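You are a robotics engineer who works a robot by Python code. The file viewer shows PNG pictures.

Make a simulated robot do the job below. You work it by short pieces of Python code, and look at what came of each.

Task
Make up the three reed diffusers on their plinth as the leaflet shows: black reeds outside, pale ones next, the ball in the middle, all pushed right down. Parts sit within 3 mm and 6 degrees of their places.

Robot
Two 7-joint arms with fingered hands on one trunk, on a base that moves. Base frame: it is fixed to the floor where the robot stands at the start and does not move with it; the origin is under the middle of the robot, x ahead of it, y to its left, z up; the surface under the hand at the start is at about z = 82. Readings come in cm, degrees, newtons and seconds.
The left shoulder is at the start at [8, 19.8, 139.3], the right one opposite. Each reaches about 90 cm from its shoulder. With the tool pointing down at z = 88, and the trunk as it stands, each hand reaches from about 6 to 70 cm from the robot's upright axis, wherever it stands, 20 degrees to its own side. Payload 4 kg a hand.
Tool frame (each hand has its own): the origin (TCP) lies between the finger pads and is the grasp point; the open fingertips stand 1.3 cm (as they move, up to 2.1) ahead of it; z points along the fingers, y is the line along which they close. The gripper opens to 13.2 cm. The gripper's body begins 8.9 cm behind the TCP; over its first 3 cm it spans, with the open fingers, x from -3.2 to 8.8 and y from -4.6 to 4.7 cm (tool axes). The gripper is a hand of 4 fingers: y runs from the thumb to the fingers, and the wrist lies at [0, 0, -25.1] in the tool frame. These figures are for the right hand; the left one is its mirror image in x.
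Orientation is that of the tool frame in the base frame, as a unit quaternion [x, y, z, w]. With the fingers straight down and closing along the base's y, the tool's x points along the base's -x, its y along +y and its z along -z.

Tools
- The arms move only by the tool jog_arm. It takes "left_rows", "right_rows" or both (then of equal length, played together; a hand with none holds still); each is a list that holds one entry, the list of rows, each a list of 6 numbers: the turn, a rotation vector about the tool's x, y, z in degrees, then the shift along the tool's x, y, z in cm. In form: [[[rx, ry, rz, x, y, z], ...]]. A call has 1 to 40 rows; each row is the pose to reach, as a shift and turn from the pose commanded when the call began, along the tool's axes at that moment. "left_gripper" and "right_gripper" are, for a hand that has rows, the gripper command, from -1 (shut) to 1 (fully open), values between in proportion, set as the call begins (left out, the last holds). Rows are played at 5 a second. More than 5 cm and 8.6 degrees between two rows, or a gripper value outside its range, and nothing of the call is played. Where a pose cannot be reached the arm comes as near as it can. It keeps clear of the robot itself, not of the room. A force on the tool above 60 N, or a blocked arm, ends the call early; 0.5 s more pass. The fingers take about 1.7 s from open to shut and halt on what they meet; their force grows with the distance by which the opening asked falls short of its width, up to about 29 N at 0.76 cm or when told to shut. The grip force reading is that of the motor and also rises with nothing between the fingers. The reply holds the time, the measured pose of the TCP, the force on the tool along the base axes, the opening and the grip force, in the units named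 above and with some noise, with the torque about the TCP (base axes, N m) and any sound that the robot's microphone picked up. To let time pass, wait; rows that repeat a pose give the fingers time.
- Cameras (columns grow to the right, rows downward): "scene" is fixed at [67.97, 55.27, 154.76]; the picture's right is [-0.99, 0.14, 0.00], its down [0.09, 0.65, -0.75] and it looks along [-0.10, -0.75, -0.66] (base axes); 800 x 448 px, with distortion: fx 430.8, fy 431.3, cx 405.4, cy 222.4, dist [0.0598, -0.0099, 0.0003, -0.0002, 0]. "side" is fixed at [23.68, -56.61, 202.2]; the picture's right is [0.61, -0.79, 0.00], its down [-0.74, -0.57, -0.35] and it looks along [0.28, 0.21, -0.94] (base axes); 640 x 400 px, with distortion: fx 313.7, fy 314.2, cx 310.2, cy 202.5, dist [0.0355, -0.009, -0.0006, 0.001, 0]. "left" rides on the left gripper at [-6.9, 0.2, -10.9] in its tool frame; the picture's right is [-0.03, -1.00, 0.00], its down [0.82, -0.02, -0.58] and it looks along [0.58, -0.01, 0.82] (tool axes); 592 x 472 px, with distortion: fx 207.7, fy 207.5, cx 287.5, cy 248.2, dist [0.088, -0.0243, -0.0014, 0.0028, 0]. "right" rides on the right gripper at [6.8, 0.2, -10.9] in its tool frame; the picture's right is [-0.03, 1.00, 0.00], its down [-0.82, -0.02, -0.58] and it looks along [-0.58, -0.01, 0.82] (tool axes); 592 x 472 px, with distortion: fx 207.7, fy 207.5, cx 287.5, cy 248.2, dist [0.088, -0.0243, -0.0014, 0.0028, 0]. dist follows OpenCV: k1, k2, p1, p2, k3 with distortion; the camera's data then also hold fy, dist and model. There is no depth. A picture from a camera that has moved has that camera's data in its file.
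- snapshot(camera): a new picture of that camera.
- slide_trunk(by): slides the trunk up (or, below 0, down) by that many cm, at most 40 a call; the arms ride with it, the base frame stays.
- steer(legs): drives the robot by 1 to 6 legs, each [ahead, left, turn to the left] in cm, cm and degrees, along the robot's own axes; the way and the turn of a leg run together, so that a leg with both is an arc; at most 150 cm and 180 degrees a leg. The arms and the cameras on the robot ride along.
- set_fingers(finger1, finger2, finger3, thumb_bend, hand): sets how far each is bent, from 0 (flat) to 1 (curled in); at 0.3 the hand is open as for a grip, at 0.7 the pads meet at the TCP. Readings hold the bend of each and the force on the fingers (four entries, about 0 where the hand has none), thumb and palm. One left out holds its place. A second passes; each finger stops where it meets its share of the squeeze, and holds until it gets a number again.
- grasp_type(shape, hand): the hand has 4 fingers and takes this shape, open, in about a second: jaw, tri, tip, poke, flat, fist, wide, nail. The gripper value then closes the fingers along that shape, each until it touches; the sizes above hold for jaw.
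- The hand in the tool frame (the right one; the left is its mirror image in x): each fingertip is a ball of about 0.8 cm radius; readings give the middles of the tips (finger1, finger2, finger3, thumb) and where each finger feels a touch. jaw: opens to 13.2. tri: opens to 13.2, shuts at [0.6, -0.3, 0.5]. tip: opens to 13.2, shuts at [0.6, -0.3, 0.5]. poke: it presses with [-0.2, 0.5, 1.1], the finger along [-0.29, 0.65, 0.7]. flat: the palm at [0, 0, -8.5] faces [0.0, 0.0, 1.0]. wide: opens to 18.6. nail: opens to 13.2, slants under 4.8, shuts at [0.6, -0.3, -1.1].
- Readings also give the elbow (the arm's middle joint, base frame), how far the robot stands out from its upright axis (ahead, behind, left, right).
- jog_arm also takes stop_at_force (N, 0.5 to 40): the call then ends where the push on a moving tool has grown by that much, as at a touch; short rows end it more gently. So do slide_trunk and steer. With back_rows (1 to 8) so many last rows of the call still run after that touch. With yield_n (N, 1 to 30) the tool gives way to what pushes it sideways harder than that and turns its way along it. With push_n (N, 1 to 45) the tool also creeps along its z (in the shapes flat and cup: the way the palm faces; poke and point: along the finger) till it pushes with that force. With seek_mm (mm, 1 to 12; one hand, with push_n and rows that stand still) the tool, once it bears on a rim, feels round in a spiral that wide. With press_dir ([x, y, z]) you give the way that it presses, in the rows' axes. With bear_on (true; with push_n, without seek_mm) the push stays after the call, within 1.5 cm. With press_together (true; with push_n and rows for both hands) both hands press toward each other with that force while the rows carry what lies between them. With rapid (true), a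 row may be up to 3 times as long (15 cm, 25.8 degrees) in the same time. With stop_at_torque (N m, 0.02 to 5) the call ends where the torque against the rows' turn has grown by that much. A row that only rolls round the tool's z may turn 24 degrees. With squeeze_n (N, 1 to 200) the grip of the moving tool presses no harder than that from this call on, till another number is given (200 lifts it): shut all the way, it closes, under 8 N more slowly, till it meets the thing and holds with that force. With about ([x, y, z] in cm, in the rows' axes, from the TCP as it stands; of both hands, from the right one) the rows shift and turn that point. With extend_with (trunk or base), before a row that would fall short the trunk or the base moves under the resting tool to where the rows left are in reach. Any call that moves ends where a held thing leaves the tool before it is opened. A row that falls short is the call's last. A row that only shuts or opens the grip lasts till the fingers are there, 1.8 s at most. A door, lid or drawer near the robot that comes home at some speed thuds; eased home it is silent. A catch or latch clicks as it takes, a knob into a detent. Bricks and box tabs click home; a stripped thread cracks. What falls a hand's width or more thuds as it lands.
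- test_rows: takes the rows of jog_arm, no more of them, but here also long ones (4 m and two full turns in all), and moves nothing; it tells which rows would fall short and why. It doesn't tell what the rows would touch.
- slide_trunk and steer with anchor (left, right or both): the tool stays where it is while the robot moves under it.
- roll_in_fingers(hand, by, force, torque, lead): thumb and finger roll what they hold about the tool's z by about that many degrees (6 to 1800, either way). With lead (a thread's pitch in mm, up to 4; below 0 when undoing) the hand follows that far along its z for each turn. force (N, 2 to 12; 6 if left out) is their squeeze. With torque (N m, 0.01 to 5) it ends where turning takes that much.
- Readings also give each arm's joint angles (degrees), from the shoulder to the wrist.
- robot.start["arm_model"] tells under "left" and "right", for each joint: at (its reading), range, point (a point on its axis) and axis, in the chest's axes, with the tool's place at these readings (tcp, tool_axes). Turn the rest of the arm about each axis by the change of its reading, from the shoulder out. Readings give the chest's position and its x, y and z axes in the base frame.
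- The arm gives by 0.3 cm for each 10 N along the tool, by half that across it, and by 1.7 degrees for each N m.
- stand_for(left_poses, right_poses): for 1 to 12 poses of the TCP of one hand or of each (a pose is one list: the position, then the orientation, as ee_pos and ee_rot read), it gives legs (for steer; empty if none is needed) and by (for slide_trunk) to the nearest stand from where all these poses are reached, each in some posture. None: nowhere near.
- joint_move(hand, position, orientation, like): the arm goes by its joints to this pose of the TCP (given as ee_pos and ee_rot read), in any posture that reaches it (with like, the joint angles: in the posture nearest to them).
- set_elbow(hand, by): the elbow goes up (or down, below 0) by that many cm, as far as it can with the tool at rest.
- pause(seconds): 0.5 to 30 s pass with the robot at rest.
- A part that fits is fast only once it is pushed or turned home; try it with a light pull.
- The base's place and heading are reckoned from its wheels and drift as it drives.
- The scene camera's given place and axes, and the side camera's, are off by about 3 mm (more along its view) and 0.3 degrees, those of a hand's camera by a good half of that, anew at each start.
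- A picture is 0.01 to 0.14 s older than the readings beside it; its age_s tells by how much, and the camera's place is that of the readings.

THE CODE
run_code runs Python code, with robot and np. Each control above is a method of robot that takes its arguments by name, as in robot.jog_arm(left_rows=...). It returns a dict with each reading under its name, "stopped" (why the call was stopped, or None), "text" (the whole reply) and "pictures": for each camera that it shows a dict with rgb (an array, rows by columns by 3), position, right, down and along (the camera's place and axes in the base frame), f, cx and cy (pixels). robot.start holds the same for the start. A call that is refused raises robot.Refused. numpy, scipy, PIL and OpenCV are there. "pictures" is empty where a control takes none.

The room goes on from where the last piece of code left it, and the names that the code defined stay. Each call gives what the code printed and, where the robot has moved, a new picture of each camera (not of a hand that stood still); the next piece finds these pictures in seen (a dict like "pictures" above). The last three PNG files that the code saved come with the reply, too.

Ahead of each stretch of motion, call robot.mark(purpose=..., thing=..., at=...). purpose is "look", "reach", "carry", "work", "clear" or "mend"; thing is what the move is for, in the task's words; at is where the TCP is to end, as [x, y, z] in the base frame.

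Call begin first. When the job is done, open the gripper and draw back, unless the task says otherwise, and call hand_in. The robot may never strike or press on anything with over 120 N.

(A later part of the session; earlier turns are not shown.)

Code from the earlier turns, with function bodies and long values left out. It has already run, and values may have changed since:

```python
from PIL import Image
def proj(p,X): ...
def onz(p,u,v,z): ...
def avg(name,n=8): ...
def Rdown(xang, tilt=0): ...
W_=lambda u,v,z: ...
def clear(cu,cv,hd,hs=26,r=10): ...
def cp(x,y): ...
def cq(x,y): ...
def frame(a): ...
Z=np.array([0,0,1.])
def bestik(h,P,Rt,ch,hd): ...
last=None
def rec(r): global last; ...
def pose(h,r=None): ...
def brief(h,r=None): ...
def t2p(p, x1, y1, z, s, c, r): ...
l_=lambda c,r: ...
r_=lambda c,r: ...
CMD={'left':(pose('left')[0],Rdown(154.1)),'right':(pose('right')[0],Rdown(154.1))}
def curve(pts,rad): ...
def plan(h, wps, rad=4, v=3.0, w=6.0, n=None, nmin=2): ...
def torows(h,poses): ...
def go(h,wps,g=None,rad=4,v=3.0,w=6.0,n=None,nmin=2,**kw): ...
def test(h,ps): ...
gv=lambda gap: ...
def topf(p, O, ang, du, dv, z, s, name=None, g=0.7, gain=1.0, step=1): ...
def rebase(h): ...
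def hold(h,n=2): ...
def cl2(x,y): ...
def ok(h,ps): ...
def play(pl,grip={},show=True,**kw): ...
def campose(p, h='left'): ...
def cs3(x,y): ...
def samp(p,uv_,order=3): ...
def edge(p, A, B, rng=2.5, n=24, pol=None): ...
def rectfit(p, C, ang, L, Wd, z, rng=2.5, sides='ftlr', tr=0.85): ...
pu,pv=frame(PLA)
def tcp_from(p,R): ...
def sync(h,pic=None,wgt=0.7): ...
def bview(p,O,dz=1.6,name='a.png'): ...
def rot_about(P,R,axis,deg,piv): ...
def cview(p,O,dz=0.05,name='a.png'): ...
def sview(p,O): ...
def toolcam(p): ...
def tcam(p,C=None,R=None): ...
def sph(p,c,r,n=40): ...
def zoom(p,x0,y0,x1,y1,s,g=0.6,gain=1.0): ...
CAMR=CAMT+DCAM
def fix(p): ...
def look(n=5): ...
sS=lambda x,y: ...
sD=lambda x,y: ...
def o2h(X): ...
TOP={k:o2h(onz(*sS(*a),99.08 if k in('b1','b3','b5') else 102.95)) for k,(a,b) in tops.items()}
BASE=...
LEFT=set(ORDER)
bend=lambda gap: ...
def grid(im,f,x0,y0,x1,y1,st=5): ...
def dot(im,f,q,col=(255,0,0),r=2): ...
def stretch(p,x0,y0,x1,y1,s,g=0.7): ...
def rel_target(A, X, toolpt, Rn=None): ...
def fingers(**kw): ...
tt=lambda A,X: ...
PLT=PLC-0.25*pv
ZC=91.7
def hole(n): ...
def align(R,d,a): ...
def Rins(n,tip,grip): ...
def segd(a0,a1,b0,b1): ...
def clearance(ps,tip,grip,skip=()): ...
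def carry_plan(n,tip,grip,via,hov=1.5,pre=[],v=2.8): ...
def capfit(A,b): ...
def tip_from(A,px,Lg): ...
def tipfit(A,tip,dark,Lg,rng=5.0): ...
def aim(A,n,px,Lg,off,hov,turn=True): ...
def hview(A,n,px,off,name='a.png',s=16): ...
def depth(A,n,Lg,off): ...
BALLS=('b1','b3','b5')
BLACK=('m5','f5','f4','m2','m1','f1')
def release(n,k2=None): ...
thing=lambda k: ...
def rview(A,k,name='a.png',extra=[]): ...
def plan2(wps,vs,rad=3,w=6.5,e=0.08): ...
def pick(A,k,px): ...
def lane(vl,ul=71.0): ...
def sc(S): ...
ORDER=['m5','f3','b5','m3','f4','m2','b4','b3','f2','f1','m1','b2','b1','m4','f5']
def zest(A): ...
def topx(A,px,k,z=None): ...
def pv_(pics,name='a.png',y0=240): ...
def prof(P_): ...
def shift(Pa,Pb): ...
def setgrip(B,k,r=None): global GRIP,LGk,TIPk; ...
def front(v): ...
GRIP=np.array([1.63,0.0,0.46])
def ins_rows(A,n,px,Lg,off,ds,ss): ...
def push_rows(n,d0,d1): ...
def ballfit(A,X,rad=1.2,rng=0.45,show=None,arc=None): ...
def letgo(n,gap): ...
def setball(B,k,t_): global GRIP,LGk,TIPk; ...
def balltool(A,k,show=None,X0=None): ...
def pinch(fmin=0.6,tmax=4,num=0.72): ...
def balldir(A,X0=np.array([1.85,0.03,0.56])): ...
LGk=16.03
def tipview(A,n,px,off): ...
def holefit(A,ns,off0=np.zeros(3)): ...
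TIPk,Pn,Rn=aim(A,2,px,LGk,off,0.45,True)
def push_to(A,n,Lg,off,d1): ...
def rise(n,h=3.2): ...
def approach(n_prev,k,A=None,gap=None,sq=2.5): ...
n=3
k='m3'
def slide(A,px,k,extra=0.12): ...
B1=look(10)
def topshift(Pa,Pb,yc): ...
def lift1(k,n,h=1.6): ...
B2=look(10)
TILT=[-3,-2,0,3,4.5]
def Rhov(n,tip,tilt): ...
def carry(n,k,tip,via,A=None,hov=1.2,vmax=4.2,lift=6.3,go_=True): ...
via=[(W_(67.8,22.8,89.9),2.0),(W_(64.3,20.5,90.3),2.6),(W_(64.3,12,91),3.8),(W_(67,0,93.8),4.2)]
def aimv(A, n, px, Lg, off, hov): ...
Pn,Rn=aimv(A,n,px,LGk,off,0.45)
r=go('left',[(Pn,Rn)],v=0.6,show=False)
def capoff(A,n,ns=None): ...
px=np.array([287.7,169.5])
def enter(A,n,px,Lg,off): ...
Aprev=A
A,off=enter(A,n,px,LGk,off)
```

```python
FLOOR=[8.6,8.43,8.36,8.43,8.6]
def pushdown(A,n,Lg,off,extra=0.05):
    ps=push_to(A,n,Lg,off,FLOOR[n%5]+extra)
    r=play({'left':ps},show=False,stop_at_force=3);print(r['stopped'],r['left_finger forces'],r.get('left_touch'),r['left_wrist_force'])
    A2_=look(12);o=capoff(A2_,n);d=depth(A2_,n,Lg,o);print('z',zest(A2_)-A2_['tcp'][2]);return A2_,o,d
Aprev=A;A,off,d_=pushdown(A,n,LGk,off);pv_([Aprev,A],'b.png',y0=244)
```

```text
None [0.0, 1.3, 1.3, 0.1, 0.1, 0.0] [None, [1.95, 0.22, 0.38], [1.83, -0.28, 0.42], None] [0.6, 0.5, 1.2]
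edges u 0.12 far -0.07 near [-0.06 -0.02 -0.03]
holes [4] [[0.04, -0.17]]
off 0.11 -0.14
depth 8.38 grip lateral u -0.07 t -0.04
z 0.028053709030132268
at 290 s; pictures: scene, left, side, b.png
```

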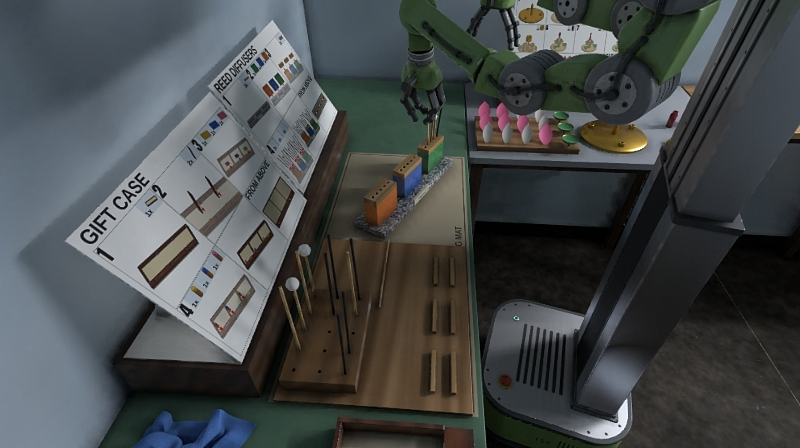

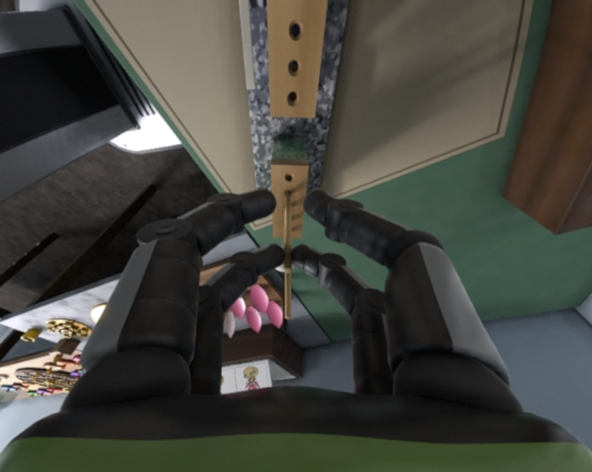

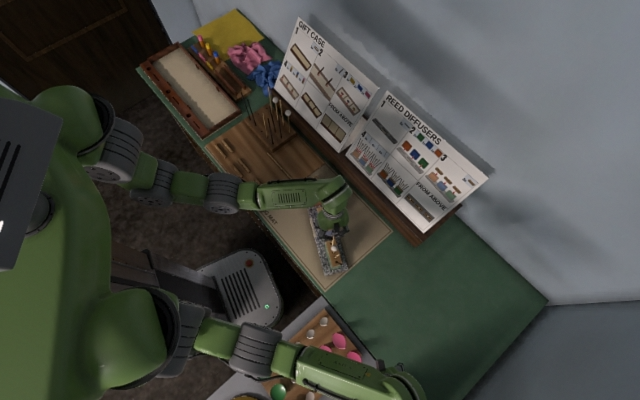

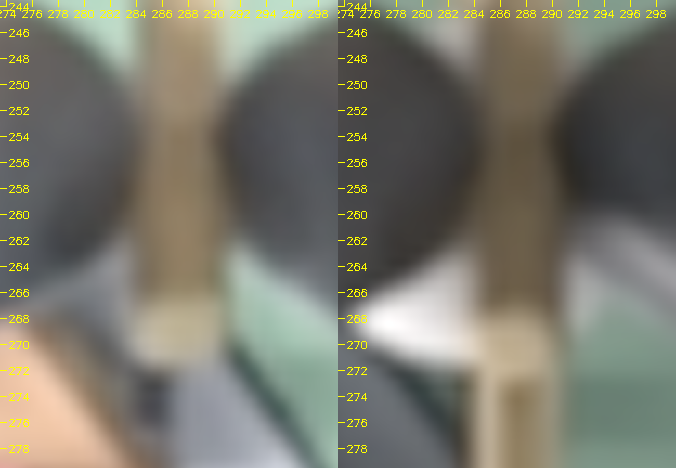

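```python
FLOOR=[8.55,8.38,8.32,8.38,8.55]
def topcheck(Ar,n,off,name='b.png'):
    H,a=hole(n);q=proj(Ar,H+off+a*(20.08-FLOOR[n%5]));x0,y0=round(q[0]-14),round(q[1]-14)
    im,f=stretch(Ar,x0,y0,x0+28,y0+28,14);grid(im,f,x0,y0,x0+28,y0+28,2);dot(im,f,q);Image.fromarray(im).save(name);print('model top px',q)
letgo(n,1.5);Ar=look(10);topcheck(Ar,n,capoff(Ar,n));REL={3:Ar}
n=4;k='f4'
r=approach(3,k,Ar)
A0=look(10);rview(A0,k);print(A0['tcp'],last['left_fingertips'],last.get('left_touch'))
```

```text
let go 290.5 1.3 [0.0, 0.1, 0.1, 0.1, 0.0, 0.0] None
edges u 0.07 far -0.10 near [-0.04 -0.02 -0.02]
holes [4] [[-0.03, -0.17]]
off 0.06 -0.14
model top px [289.13 270.53]
left t 296.7 stop None P [ 71.63  13.47 102.31] xang -102.1 z [-0.0038, 0.0047, -1.0] F [-0.2, 0.2, 0.1] gap 1.52 grip 0.1 q [43.4, 7.3, 64.9, 29.4, 134.7, 127.1, -74.7]
   err [-0.19  0.22  0.06] [0.27 0.22 0.31]
top px [290.84 259.74]
[ 71.68  13.48 102.3 ] [[-1.77, 1.49, 0.52], [1.81, 1.52, 0.57], [1.76, -1.51, 0.49], [-1.89, -1.58, 0.43]] None
at 297 s; pictures: scene, left, side, b.png, a.png
```

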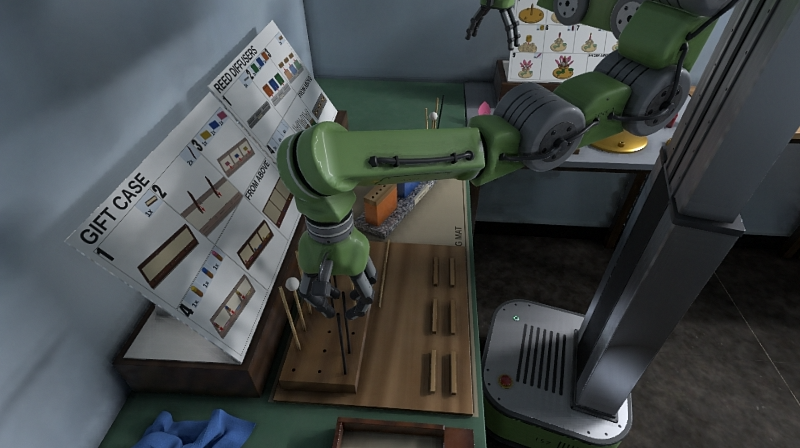

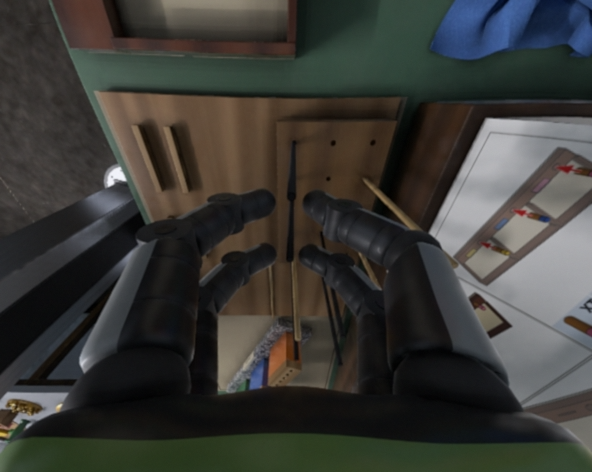

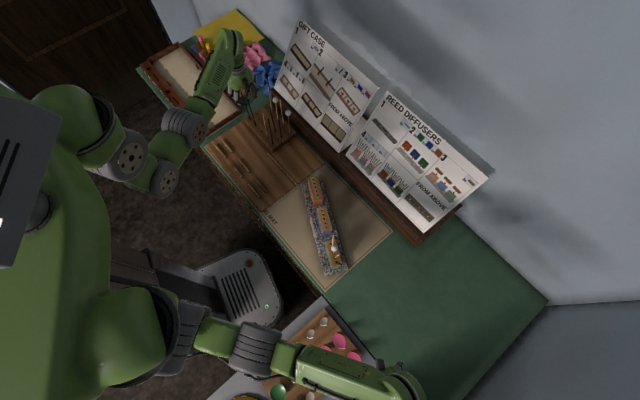

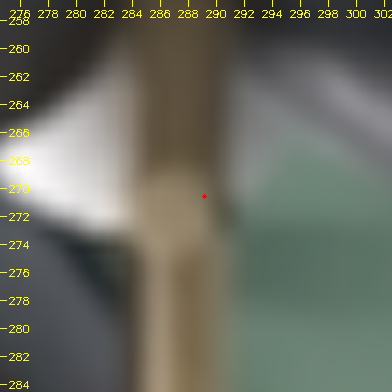

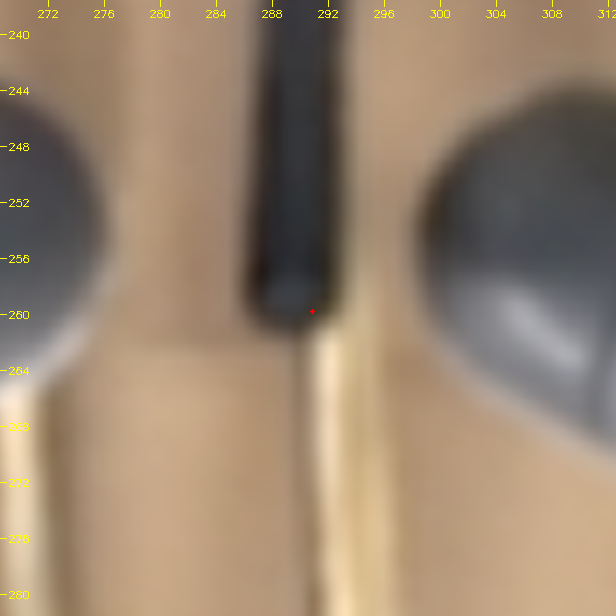

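```python
for k_ in TOP:
    if k_ not in BALLS: TOP[k_][2]=102.91
XP=1.80
zest_prev=[zest(A0)]
B=slide(A0,(289.3,258.7),k,extra=0.05)
```

```text
top in tool [ 1.37 -0.08 -0.6 ] at pinch [ 1.37 -0.12  0.45] z 102.31
z 102.31 -> 102.26 (102.20 102.32) target px [287.56 264.44]
at 298 s; pictures: scene, left, side, a.png
```

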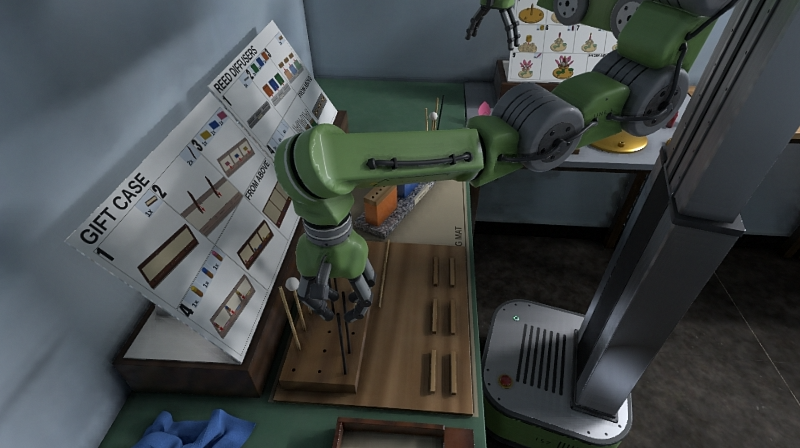

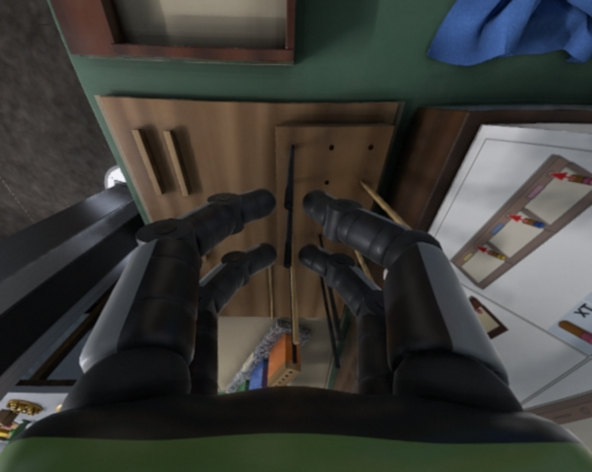

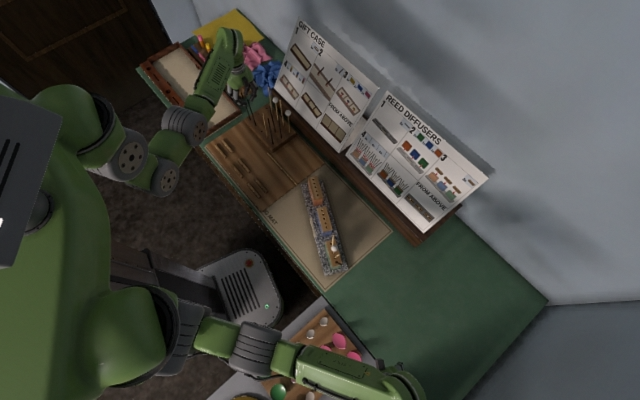

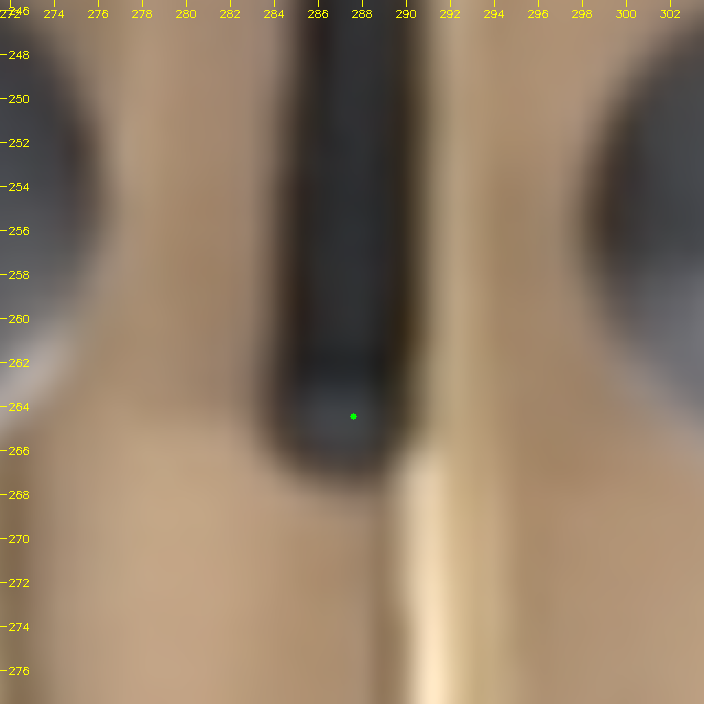

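```python
def pinch(fmin=0.7,tmax=4,num=0.72,wait=1.5):
    r=rec(robot.set_fingers(hand='left',finger2=num,finger3=num));t0=r['time']
    while min(r['left_finger forces'][1:3])<fmin and r['time']-t0<tmax:
        r=rec(robot.pause(seconds=wait));wait=0.5
    t=r.get('left_touch');print('pinch',r['time'],r['left_finger forces'],r['left_fingertips'][1:3],t)
    return None if (t is None or t[1] is None or t[2] is None) else 0.5*(np.array(t[1])+np.array(t[2]))
def arrive(n,B1):
    global A,off,px
    print(last['left_finger forces'],last.get('left_touch'))
    A=look(16);off=capoff(A,n);px=proj(tcam(A,CAMR),TIPk);print('pred tip px',px)
    if ORDER[n] in BLACK: px=tipfit(A,TIPk,True,LGk);print('fit',px)
    tipview(A,n,px,off)
    if ORDER[n] in BALLS: print(balldir(A))
    else: pv_([B1,A],'b.png',y0=244)
def grab_and_carry(n,k,via,xest):
    global B1
    g=pinch();B1=look(10)
    if g is None: print('NO TOUCH');pv_([B,B1],y0=244);return
    x=0.55*g[0]+0.45*xest;print('x %.3f'%x)
    if abs(x-1.8)>0.075 or abs(g[0]-1.8)>0.13: print('OFF CENTRE');pv_([B,B1],y0=244);return
    setgrip(B1,k);GRIP[0]=x;TIPk[1]=0
    r=carry(n,k,TIPk,via,B1)
    if r is not None: arrive(n,B1)
t_,g_=topx(B,(287.0,264.8),k)
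via=[(W_(64.3,26.0,90.0),2.0),(W_(64.3,12,91),3.8),(W_(67,0,93.8),4.2)]
grab_and_carry(n,k,via,g_[0])
```

```text
top in tool [ 1.82  0.05 -0.65] at pinch [1.83 0.01 0.45] z 102.26
pinch 300.3 [0.0, 1.1, 1.2, 0.0, 0.0, 0.0] [[1.81, 0.91, 0.38], [1.82, -0.92, 0.39]] [None, [1.76, 0.39, 0.39], [1.81, -0.15, 0.42], None]
x 1.806
grip [1.79 0.02 0.46] LG 18.95 tip [ 1.98 -0.78 19.4 ]
28 {3: 0.83, 'caps': 1.2, 2: 2.67, 'f2': 3.28}
left t 307.0 stop None P [ 51.49 -43.19 112.09] xang -127.4 z [-0.0458, -0.0516, -0.9976] F [0.0, 0.0, 0.1] gap 1.57 grip 1.4 q [-28.8, 8.9, 75.7, 28.5, 125.4, 146.1, -39.9]
   err [ 0.25 -0.   -0.02] [0.15 0.17 0.16]
    ['left_touch: [-, [1.83, 0.21, 0.47], [1.78, -0.29, 0.4], -]']
[0.0, 1.1, 1.1, 0.1, 0.0, 0.0] [None, [1.83, 0.21, 0.47], [1.78, -0.29, 0.4], None]
edges u 0.10 far 0.24 near [0.   0.02 0.05]
off 0.10 0.02
pred tip px [287.71 174.25]
fit [288.64 172.15]
at 307 s; pictures: scene, left, side, a.png, c.png, b.png
```

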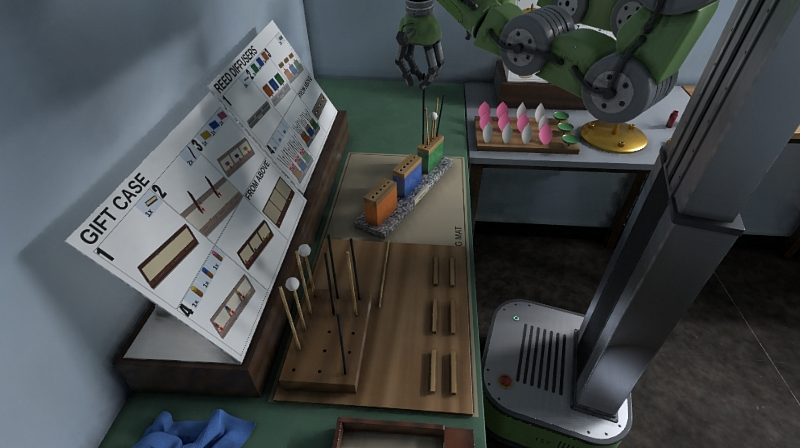

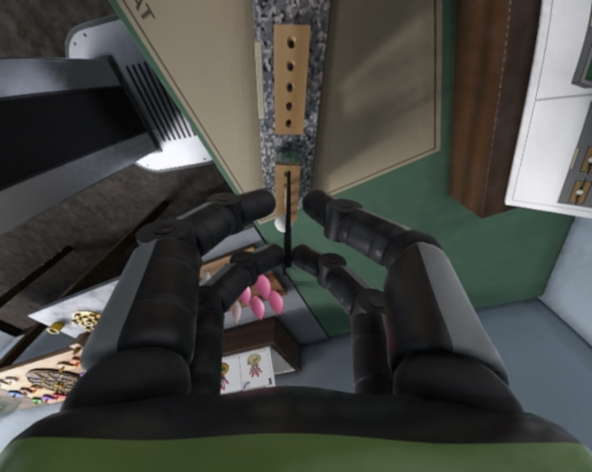

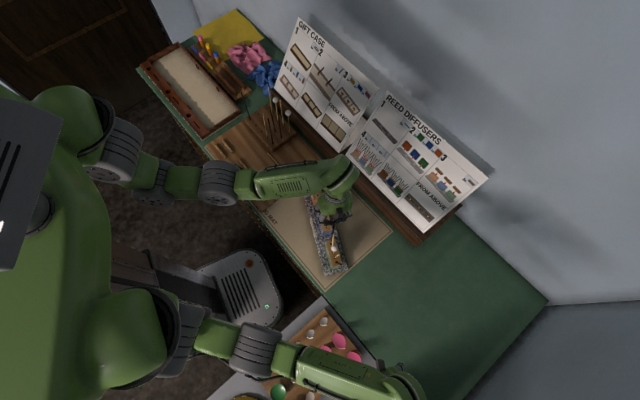

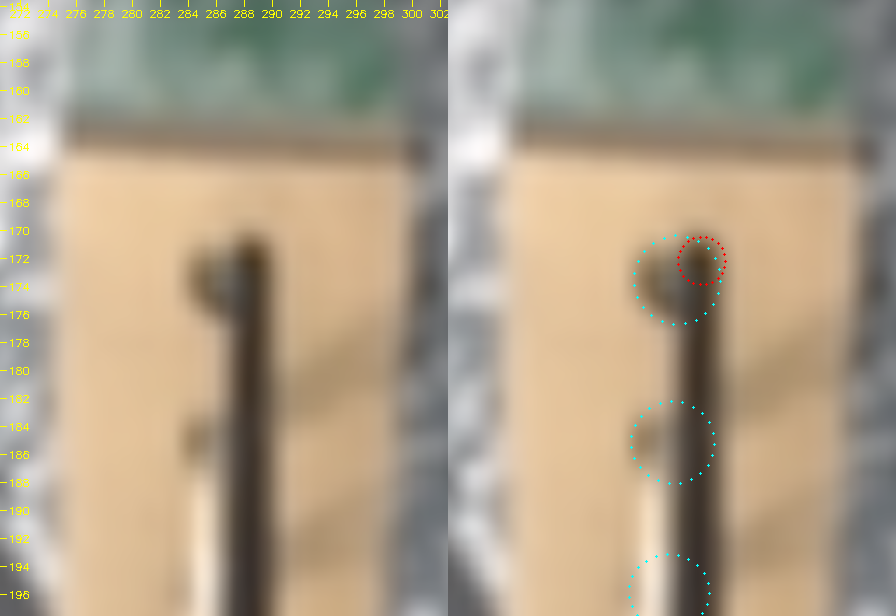

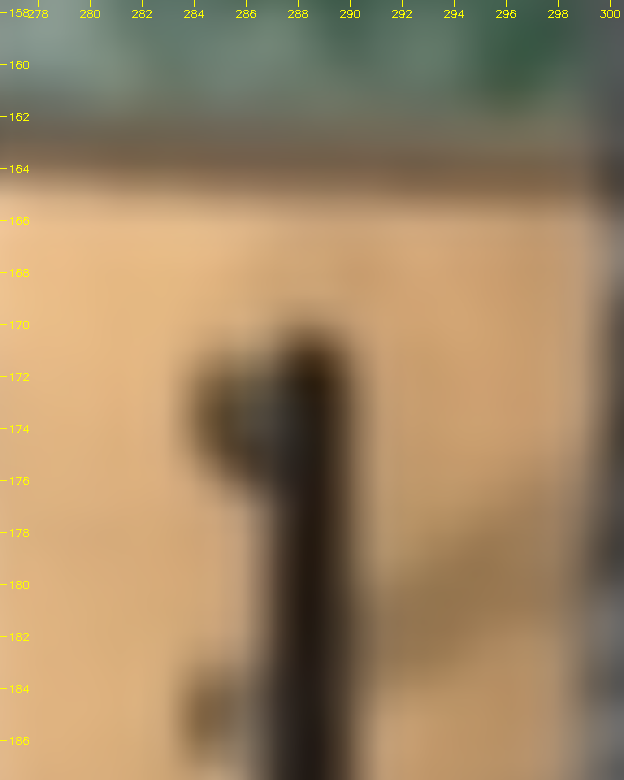

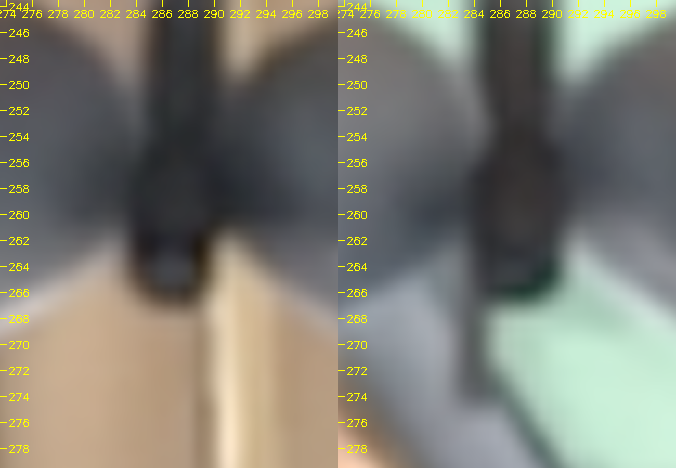

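```python
def down(n,px_,dv=0.0):
    global A,off,px
    px=np.array(px_,float);Pn,Rn=aimv(A,n,px,LGk,off+dv*pv,0.45)
    r=go('left',[(Pn,Rn)],v=0.6,show=False);print(r['left_finger forces'],r.get('left_touch'))
    A=look(16);off=capoff(A,n)+dv*pv
    aimv(A,n,px,LGk,off,0.2);tipview(A,n,px,off)
down(n,(288.3,171.9),-0.06)
```

```text
tip tool [ 1.67 -0.07 19.41] height 1.04 lateral u 0.19 v 0.60 tilt u -0.2 v 3.4
[0.1, 1.1, 1.1, 0.1, 0.1, 0.0] [None, [1.82, 0.21, 0.35], [1.7, -0.31, 0.38], None]
edges u 0.09 far 0.56 near [0.05 0.06 0.06]
off 0.09 0.06
tip tool [ 1.67 -0.07 19.41] height 0.64 lateral u 0.12 v -0.02 tilt u -0.1 v 3.4
at 308 s; pictures: scene, left, side, a.png, c.png
```

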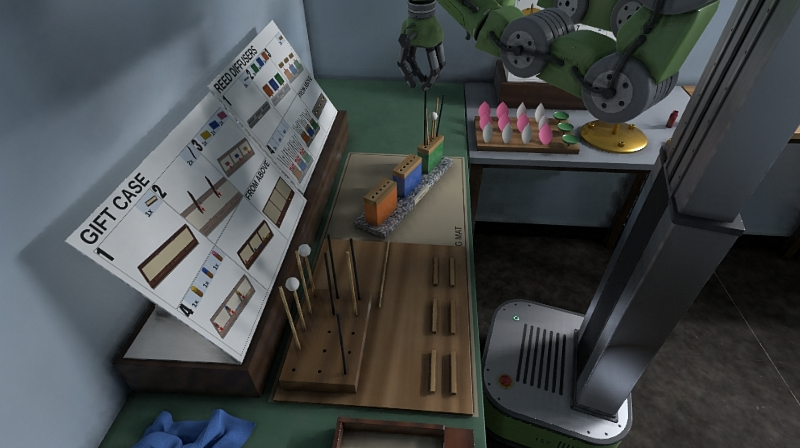

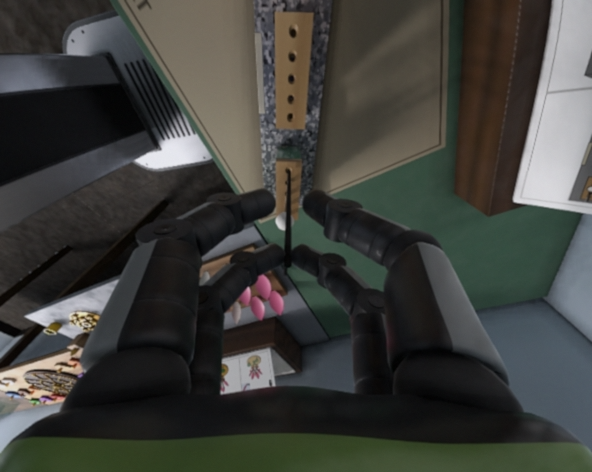

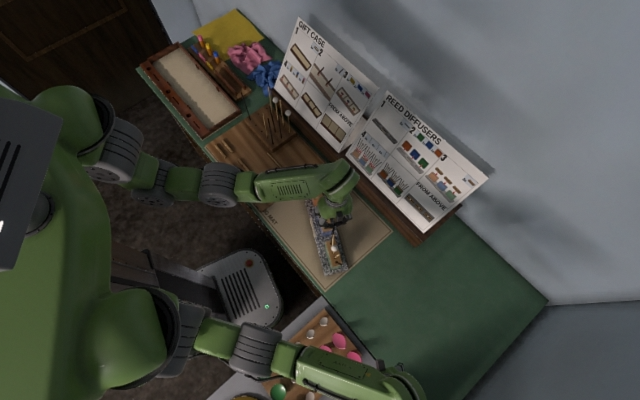

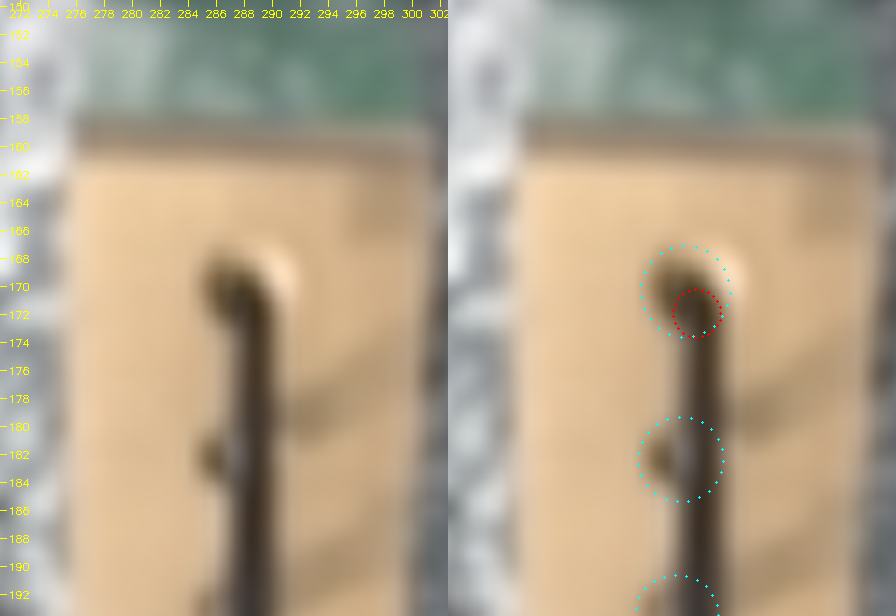

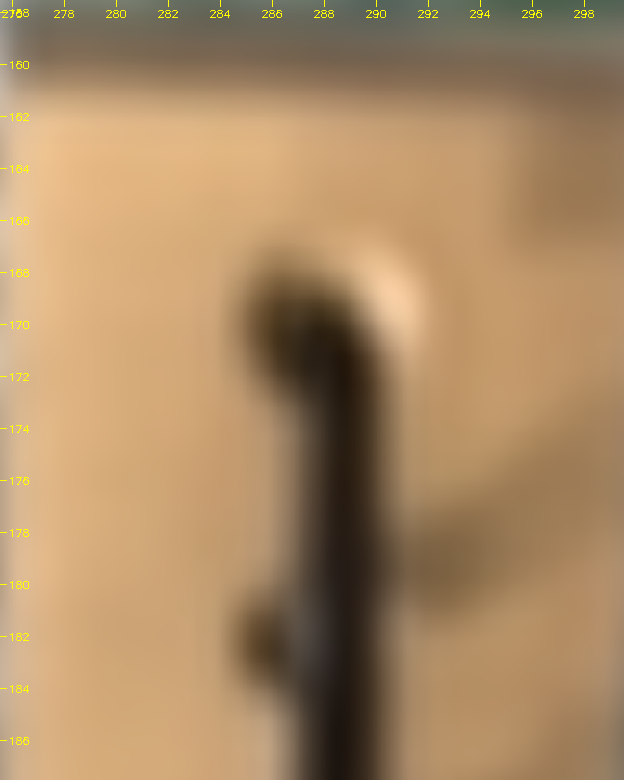

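```python
def zfix(A):
    if A.get('zfix'): return A
    d=0.5*(pose('left')[0][2]-A['tcp'][2]);q=dict(A);q['position']=A['position']+d*Z;q['tcp']=A['tcp']+d*Z;q['zfix']=True;return q
def look(n=5): return zfix(fix(avg('left',n)))
def zest(A): return A['tcp'][2] if A.get('zfix') else 0.5*(A['tcp'][2]+pose('left')[0][2])
A=zfix(A);off=capoff(A,n)-0.05*pv+0.05*pu;px=np.array([288.5,171.9]);aimv(A,n,px,LGk,off,0.2)
Aprev=A;A,off=enter(A,n,px,LGk,off);pv_([Aprev,A],'b.png',y0=244)
```

```text
edges u 0.09 far 0.59 near [0.06 0.08 0.08]
off 0.09 0.08
tip tool [ 1.67 -0.1  19.41] height 0.58 lateral u 0.10 v -0.04 tilt u -0.2 v 3.4
None [0.1, 1.2, 1.1, 0.0, 0.1, 0.0] [None, [1.84, 0.19, 0.38], [1.8, -0.26, 0.41], None]
edges u 0.14 far 0.10 near [0.12 0.12 0.1 ]
off 0.14 0.12
depth 1.84 grip lateral u -0.06 t -0.03
at 310 s; pictures: scene, left, side, a.png, b.png
```

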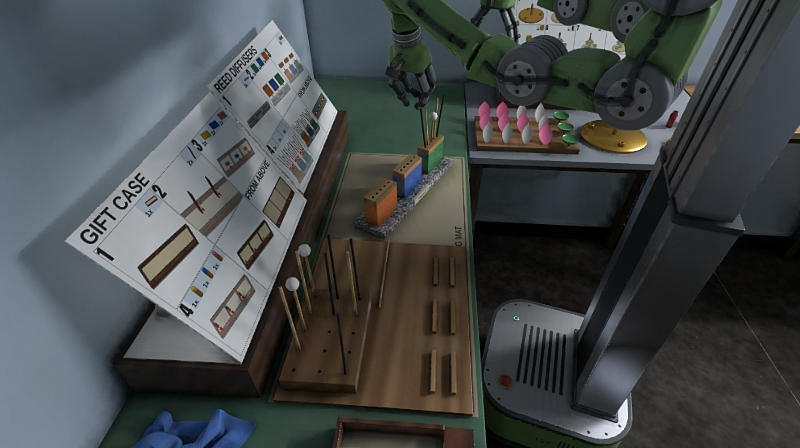

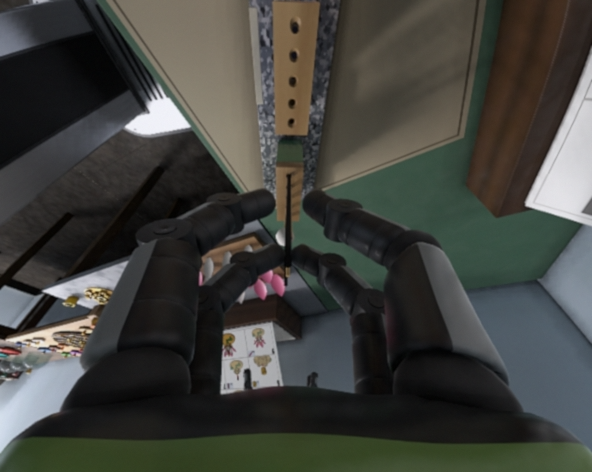

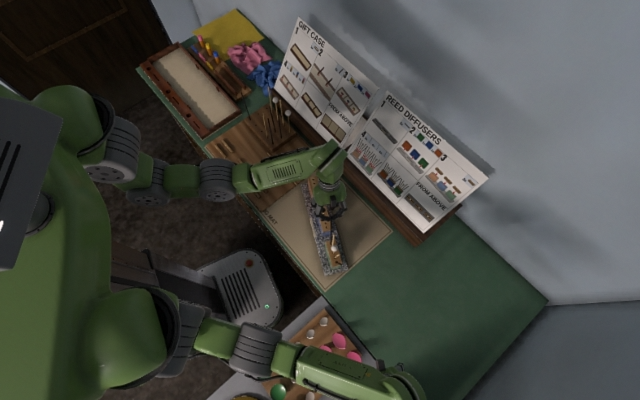

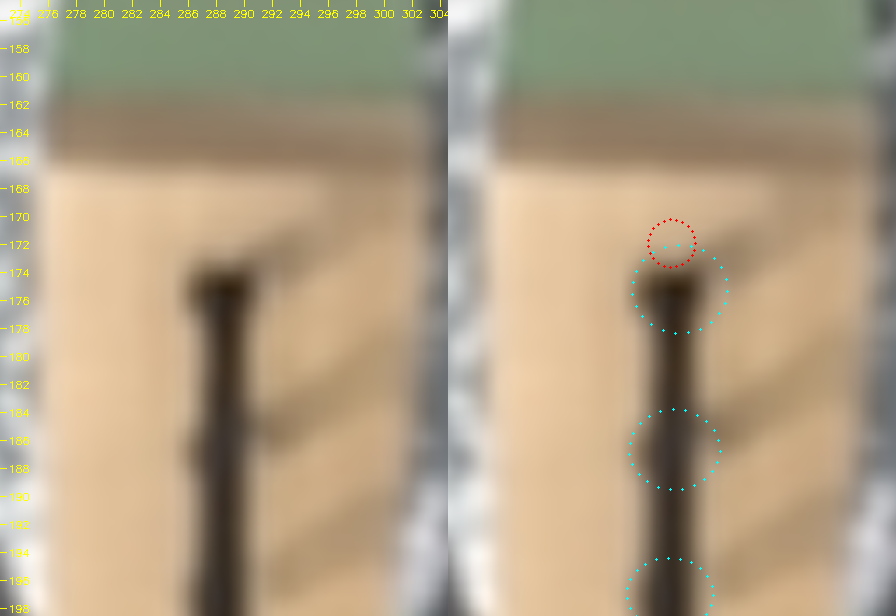

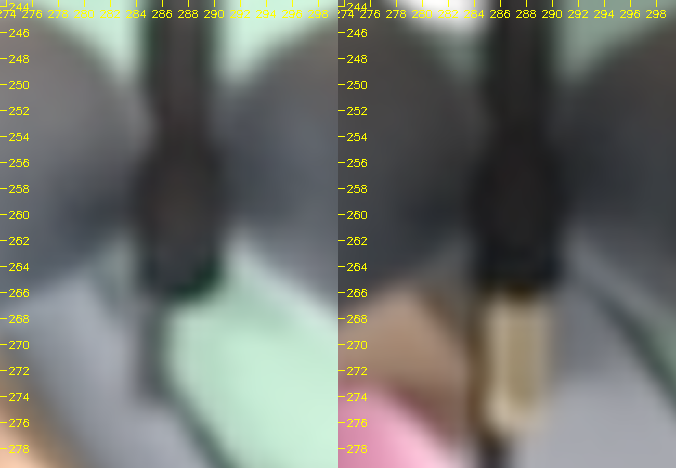

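```python
def pushdown(A,n,Lg,off,extra=0.08):
    ps=push_to(A,n,Lg,off,FLOOR[n%5]+extra)
    if not ok('left',ps): return A,off,None
    r=play({'left':ps},show=False,stop_at_force=3);print(r['stopped'],r['left_finger forces'],r.get('left_touch'),r['left_wrist_force'])
    A2_=look(12);o=capoff(A2_,n);d=depth(A2_,n,Lg,o);return A2_,o,d
Aprev=A;A,off,d_=pushdown(A,n,LGk,off-0.06*pv-0.04*pu);pv_([Aprev,A],'b.png',y0=244)
```

```text
None [0.0, 1.1, 1.1, 0.1, 0.1, 0.0] [None, [1.79, 0.18, 0.44], [1.78, -0.33, 0.41], None] [-0.9, -0.5, 0.4]
edges u 0.23 far -0.43 near [-0.06 -0.06 -0.06]
off 0.23 -0.06
depth 8.45 grip lateral u 0.06 t -0.08
at 313 s; pictures: scene, left, side, b.png
```

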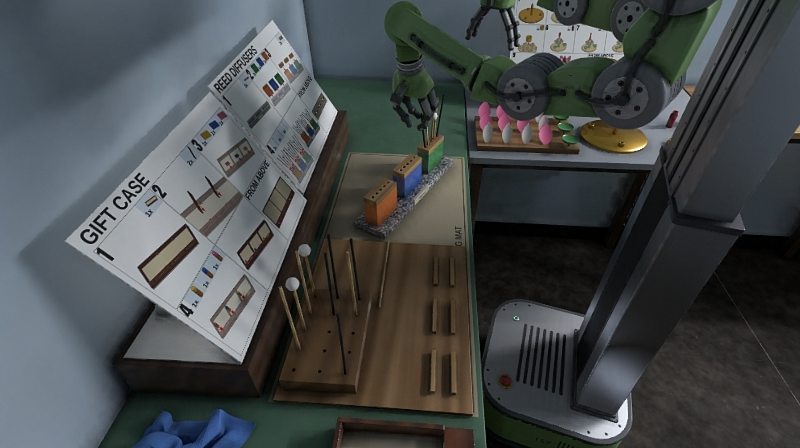

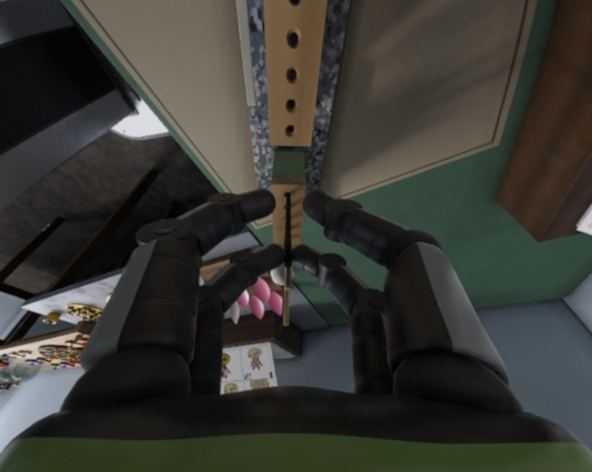

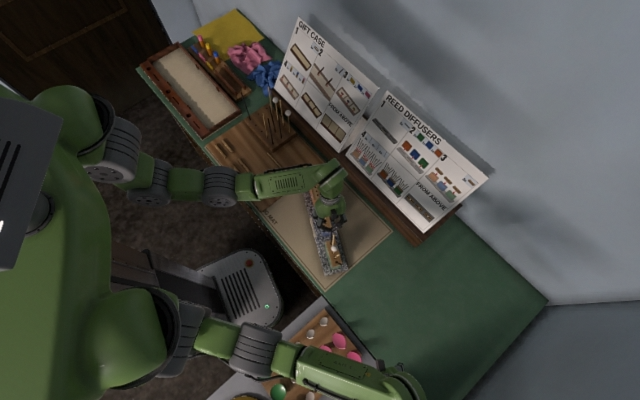

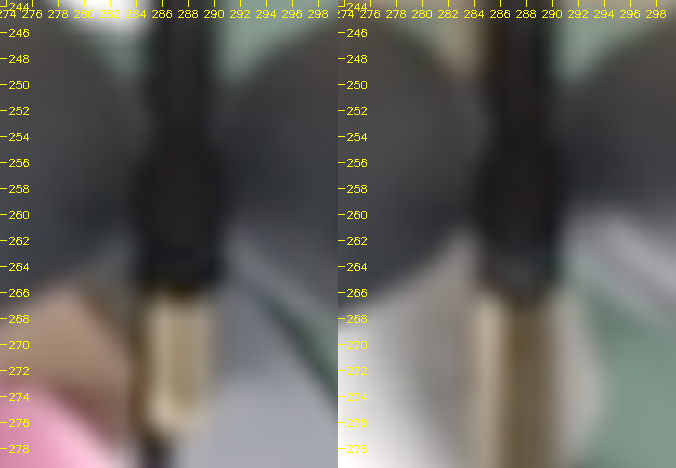

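```python
def press(n,d=0.22):
    P,R=CMD['left'];a=hole(n)[1]
    r=play({'left':[(P-a*d,R)]},show=False,stop_at_force=3);print(r['stopped'],r['left_finger forces'],r.get('left_touch'))
    return look(10)
A2p=press(n);print(topshift(A,A2p,265));pv_([A,A2p],'c.png',y0=244);depth(A2p,n,LGk,off)
letgo(n,1.5);Ar=look(10);topcheck(Ar,n,capoff(Ar,n)-0.06*pv);REL[n]=Ar
n=5;k='m2'
r=approach(4,k,Ar)
A0=look(10);rview(A0,k);print(A0['tcp'],last['left_fingertips'],last.get('left_touch'))
```

```text
None [0.0, 1.2, 1.2, 0.0, 0.0, 0.0] [None, [1.79, 0.15, 0.34], [1.76, -0.3, 0.43], None]
(np.float64(0.26), np.float64(0.94))
depth 8.58 grip lateral u -0.05 t -0.01
let go 314.7 1.37 [0.1, 0.2, 0.1, 0.1, 0.0, 0.0] None
edges u 0.27 far -0.22 near [-0.06 -0.07 -0.06]
off 0.27 -0.06
model top px [285.87 267.09]
left t 319.6 stop None P [ 74.2    4.72 102.14] xang -102.5 z [-0.0072, -0.0006, -1.0] F [-0.5, -0.4, -0.1] gap 1.63 grip 0.0 q [33.2, 9.7, 62.2, 29.3, 135.2, 126.6, -64.6]
   err [-0.47  0.17 -0.07] [-0.04  0.41 -0.1 ]
top px [295.66 263.17]
[ 74.27   4.95 102.05] [[-1.77, 1.49, 0.52], [1.79, 1.45, 0.46], [1.8, -1.5, 0.54], [-1.92, -1.65, 0.54]] None
at 320 s; pictures: scene, left, side, c.png, b.png, a.png
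```

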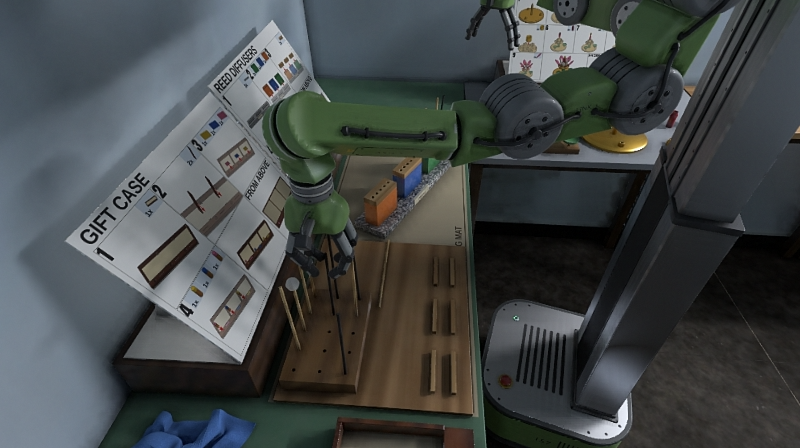

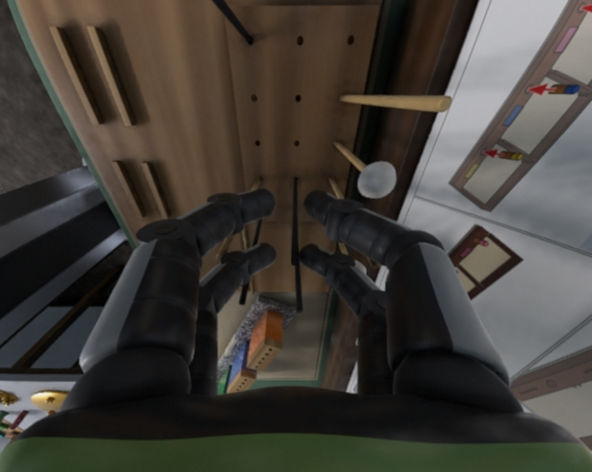

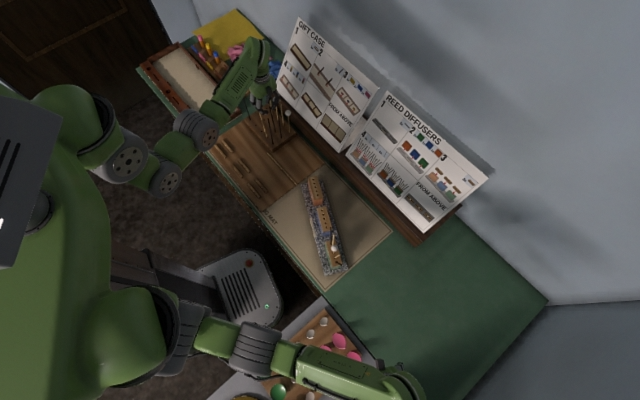

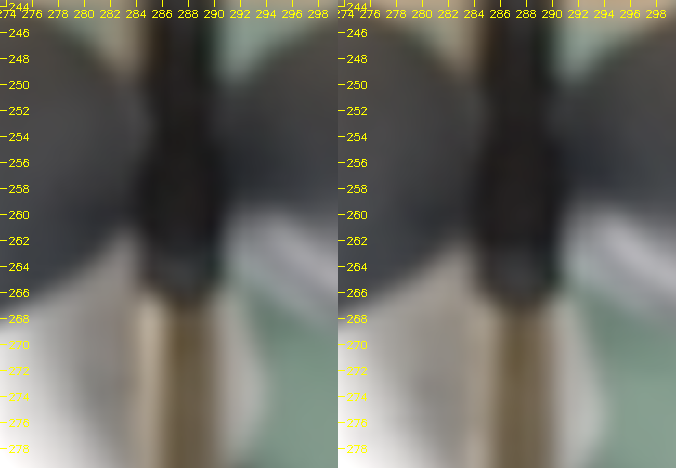

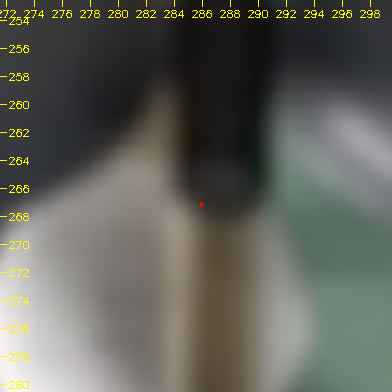

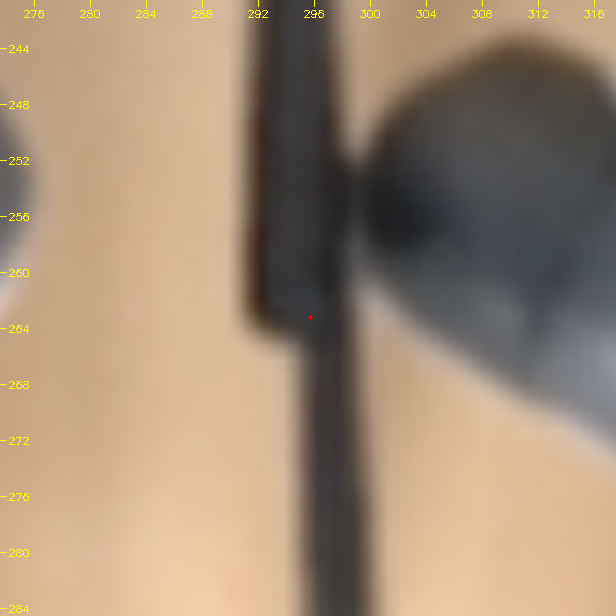

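```python
zest_prev=[zest(A0)]
B=slide(A0,(294.5,262.3),k,extra=0.04)
```

```text
top in tool [ 1.44 -0.4  -0.86] at pinch [ 1.45 -0.45  0.45] z 102.05
z 102.05 -> 101.89 (101.89 101.92) target px [287.57 268.15]
at 321 s; pictures: scene, left, side, a.png
```

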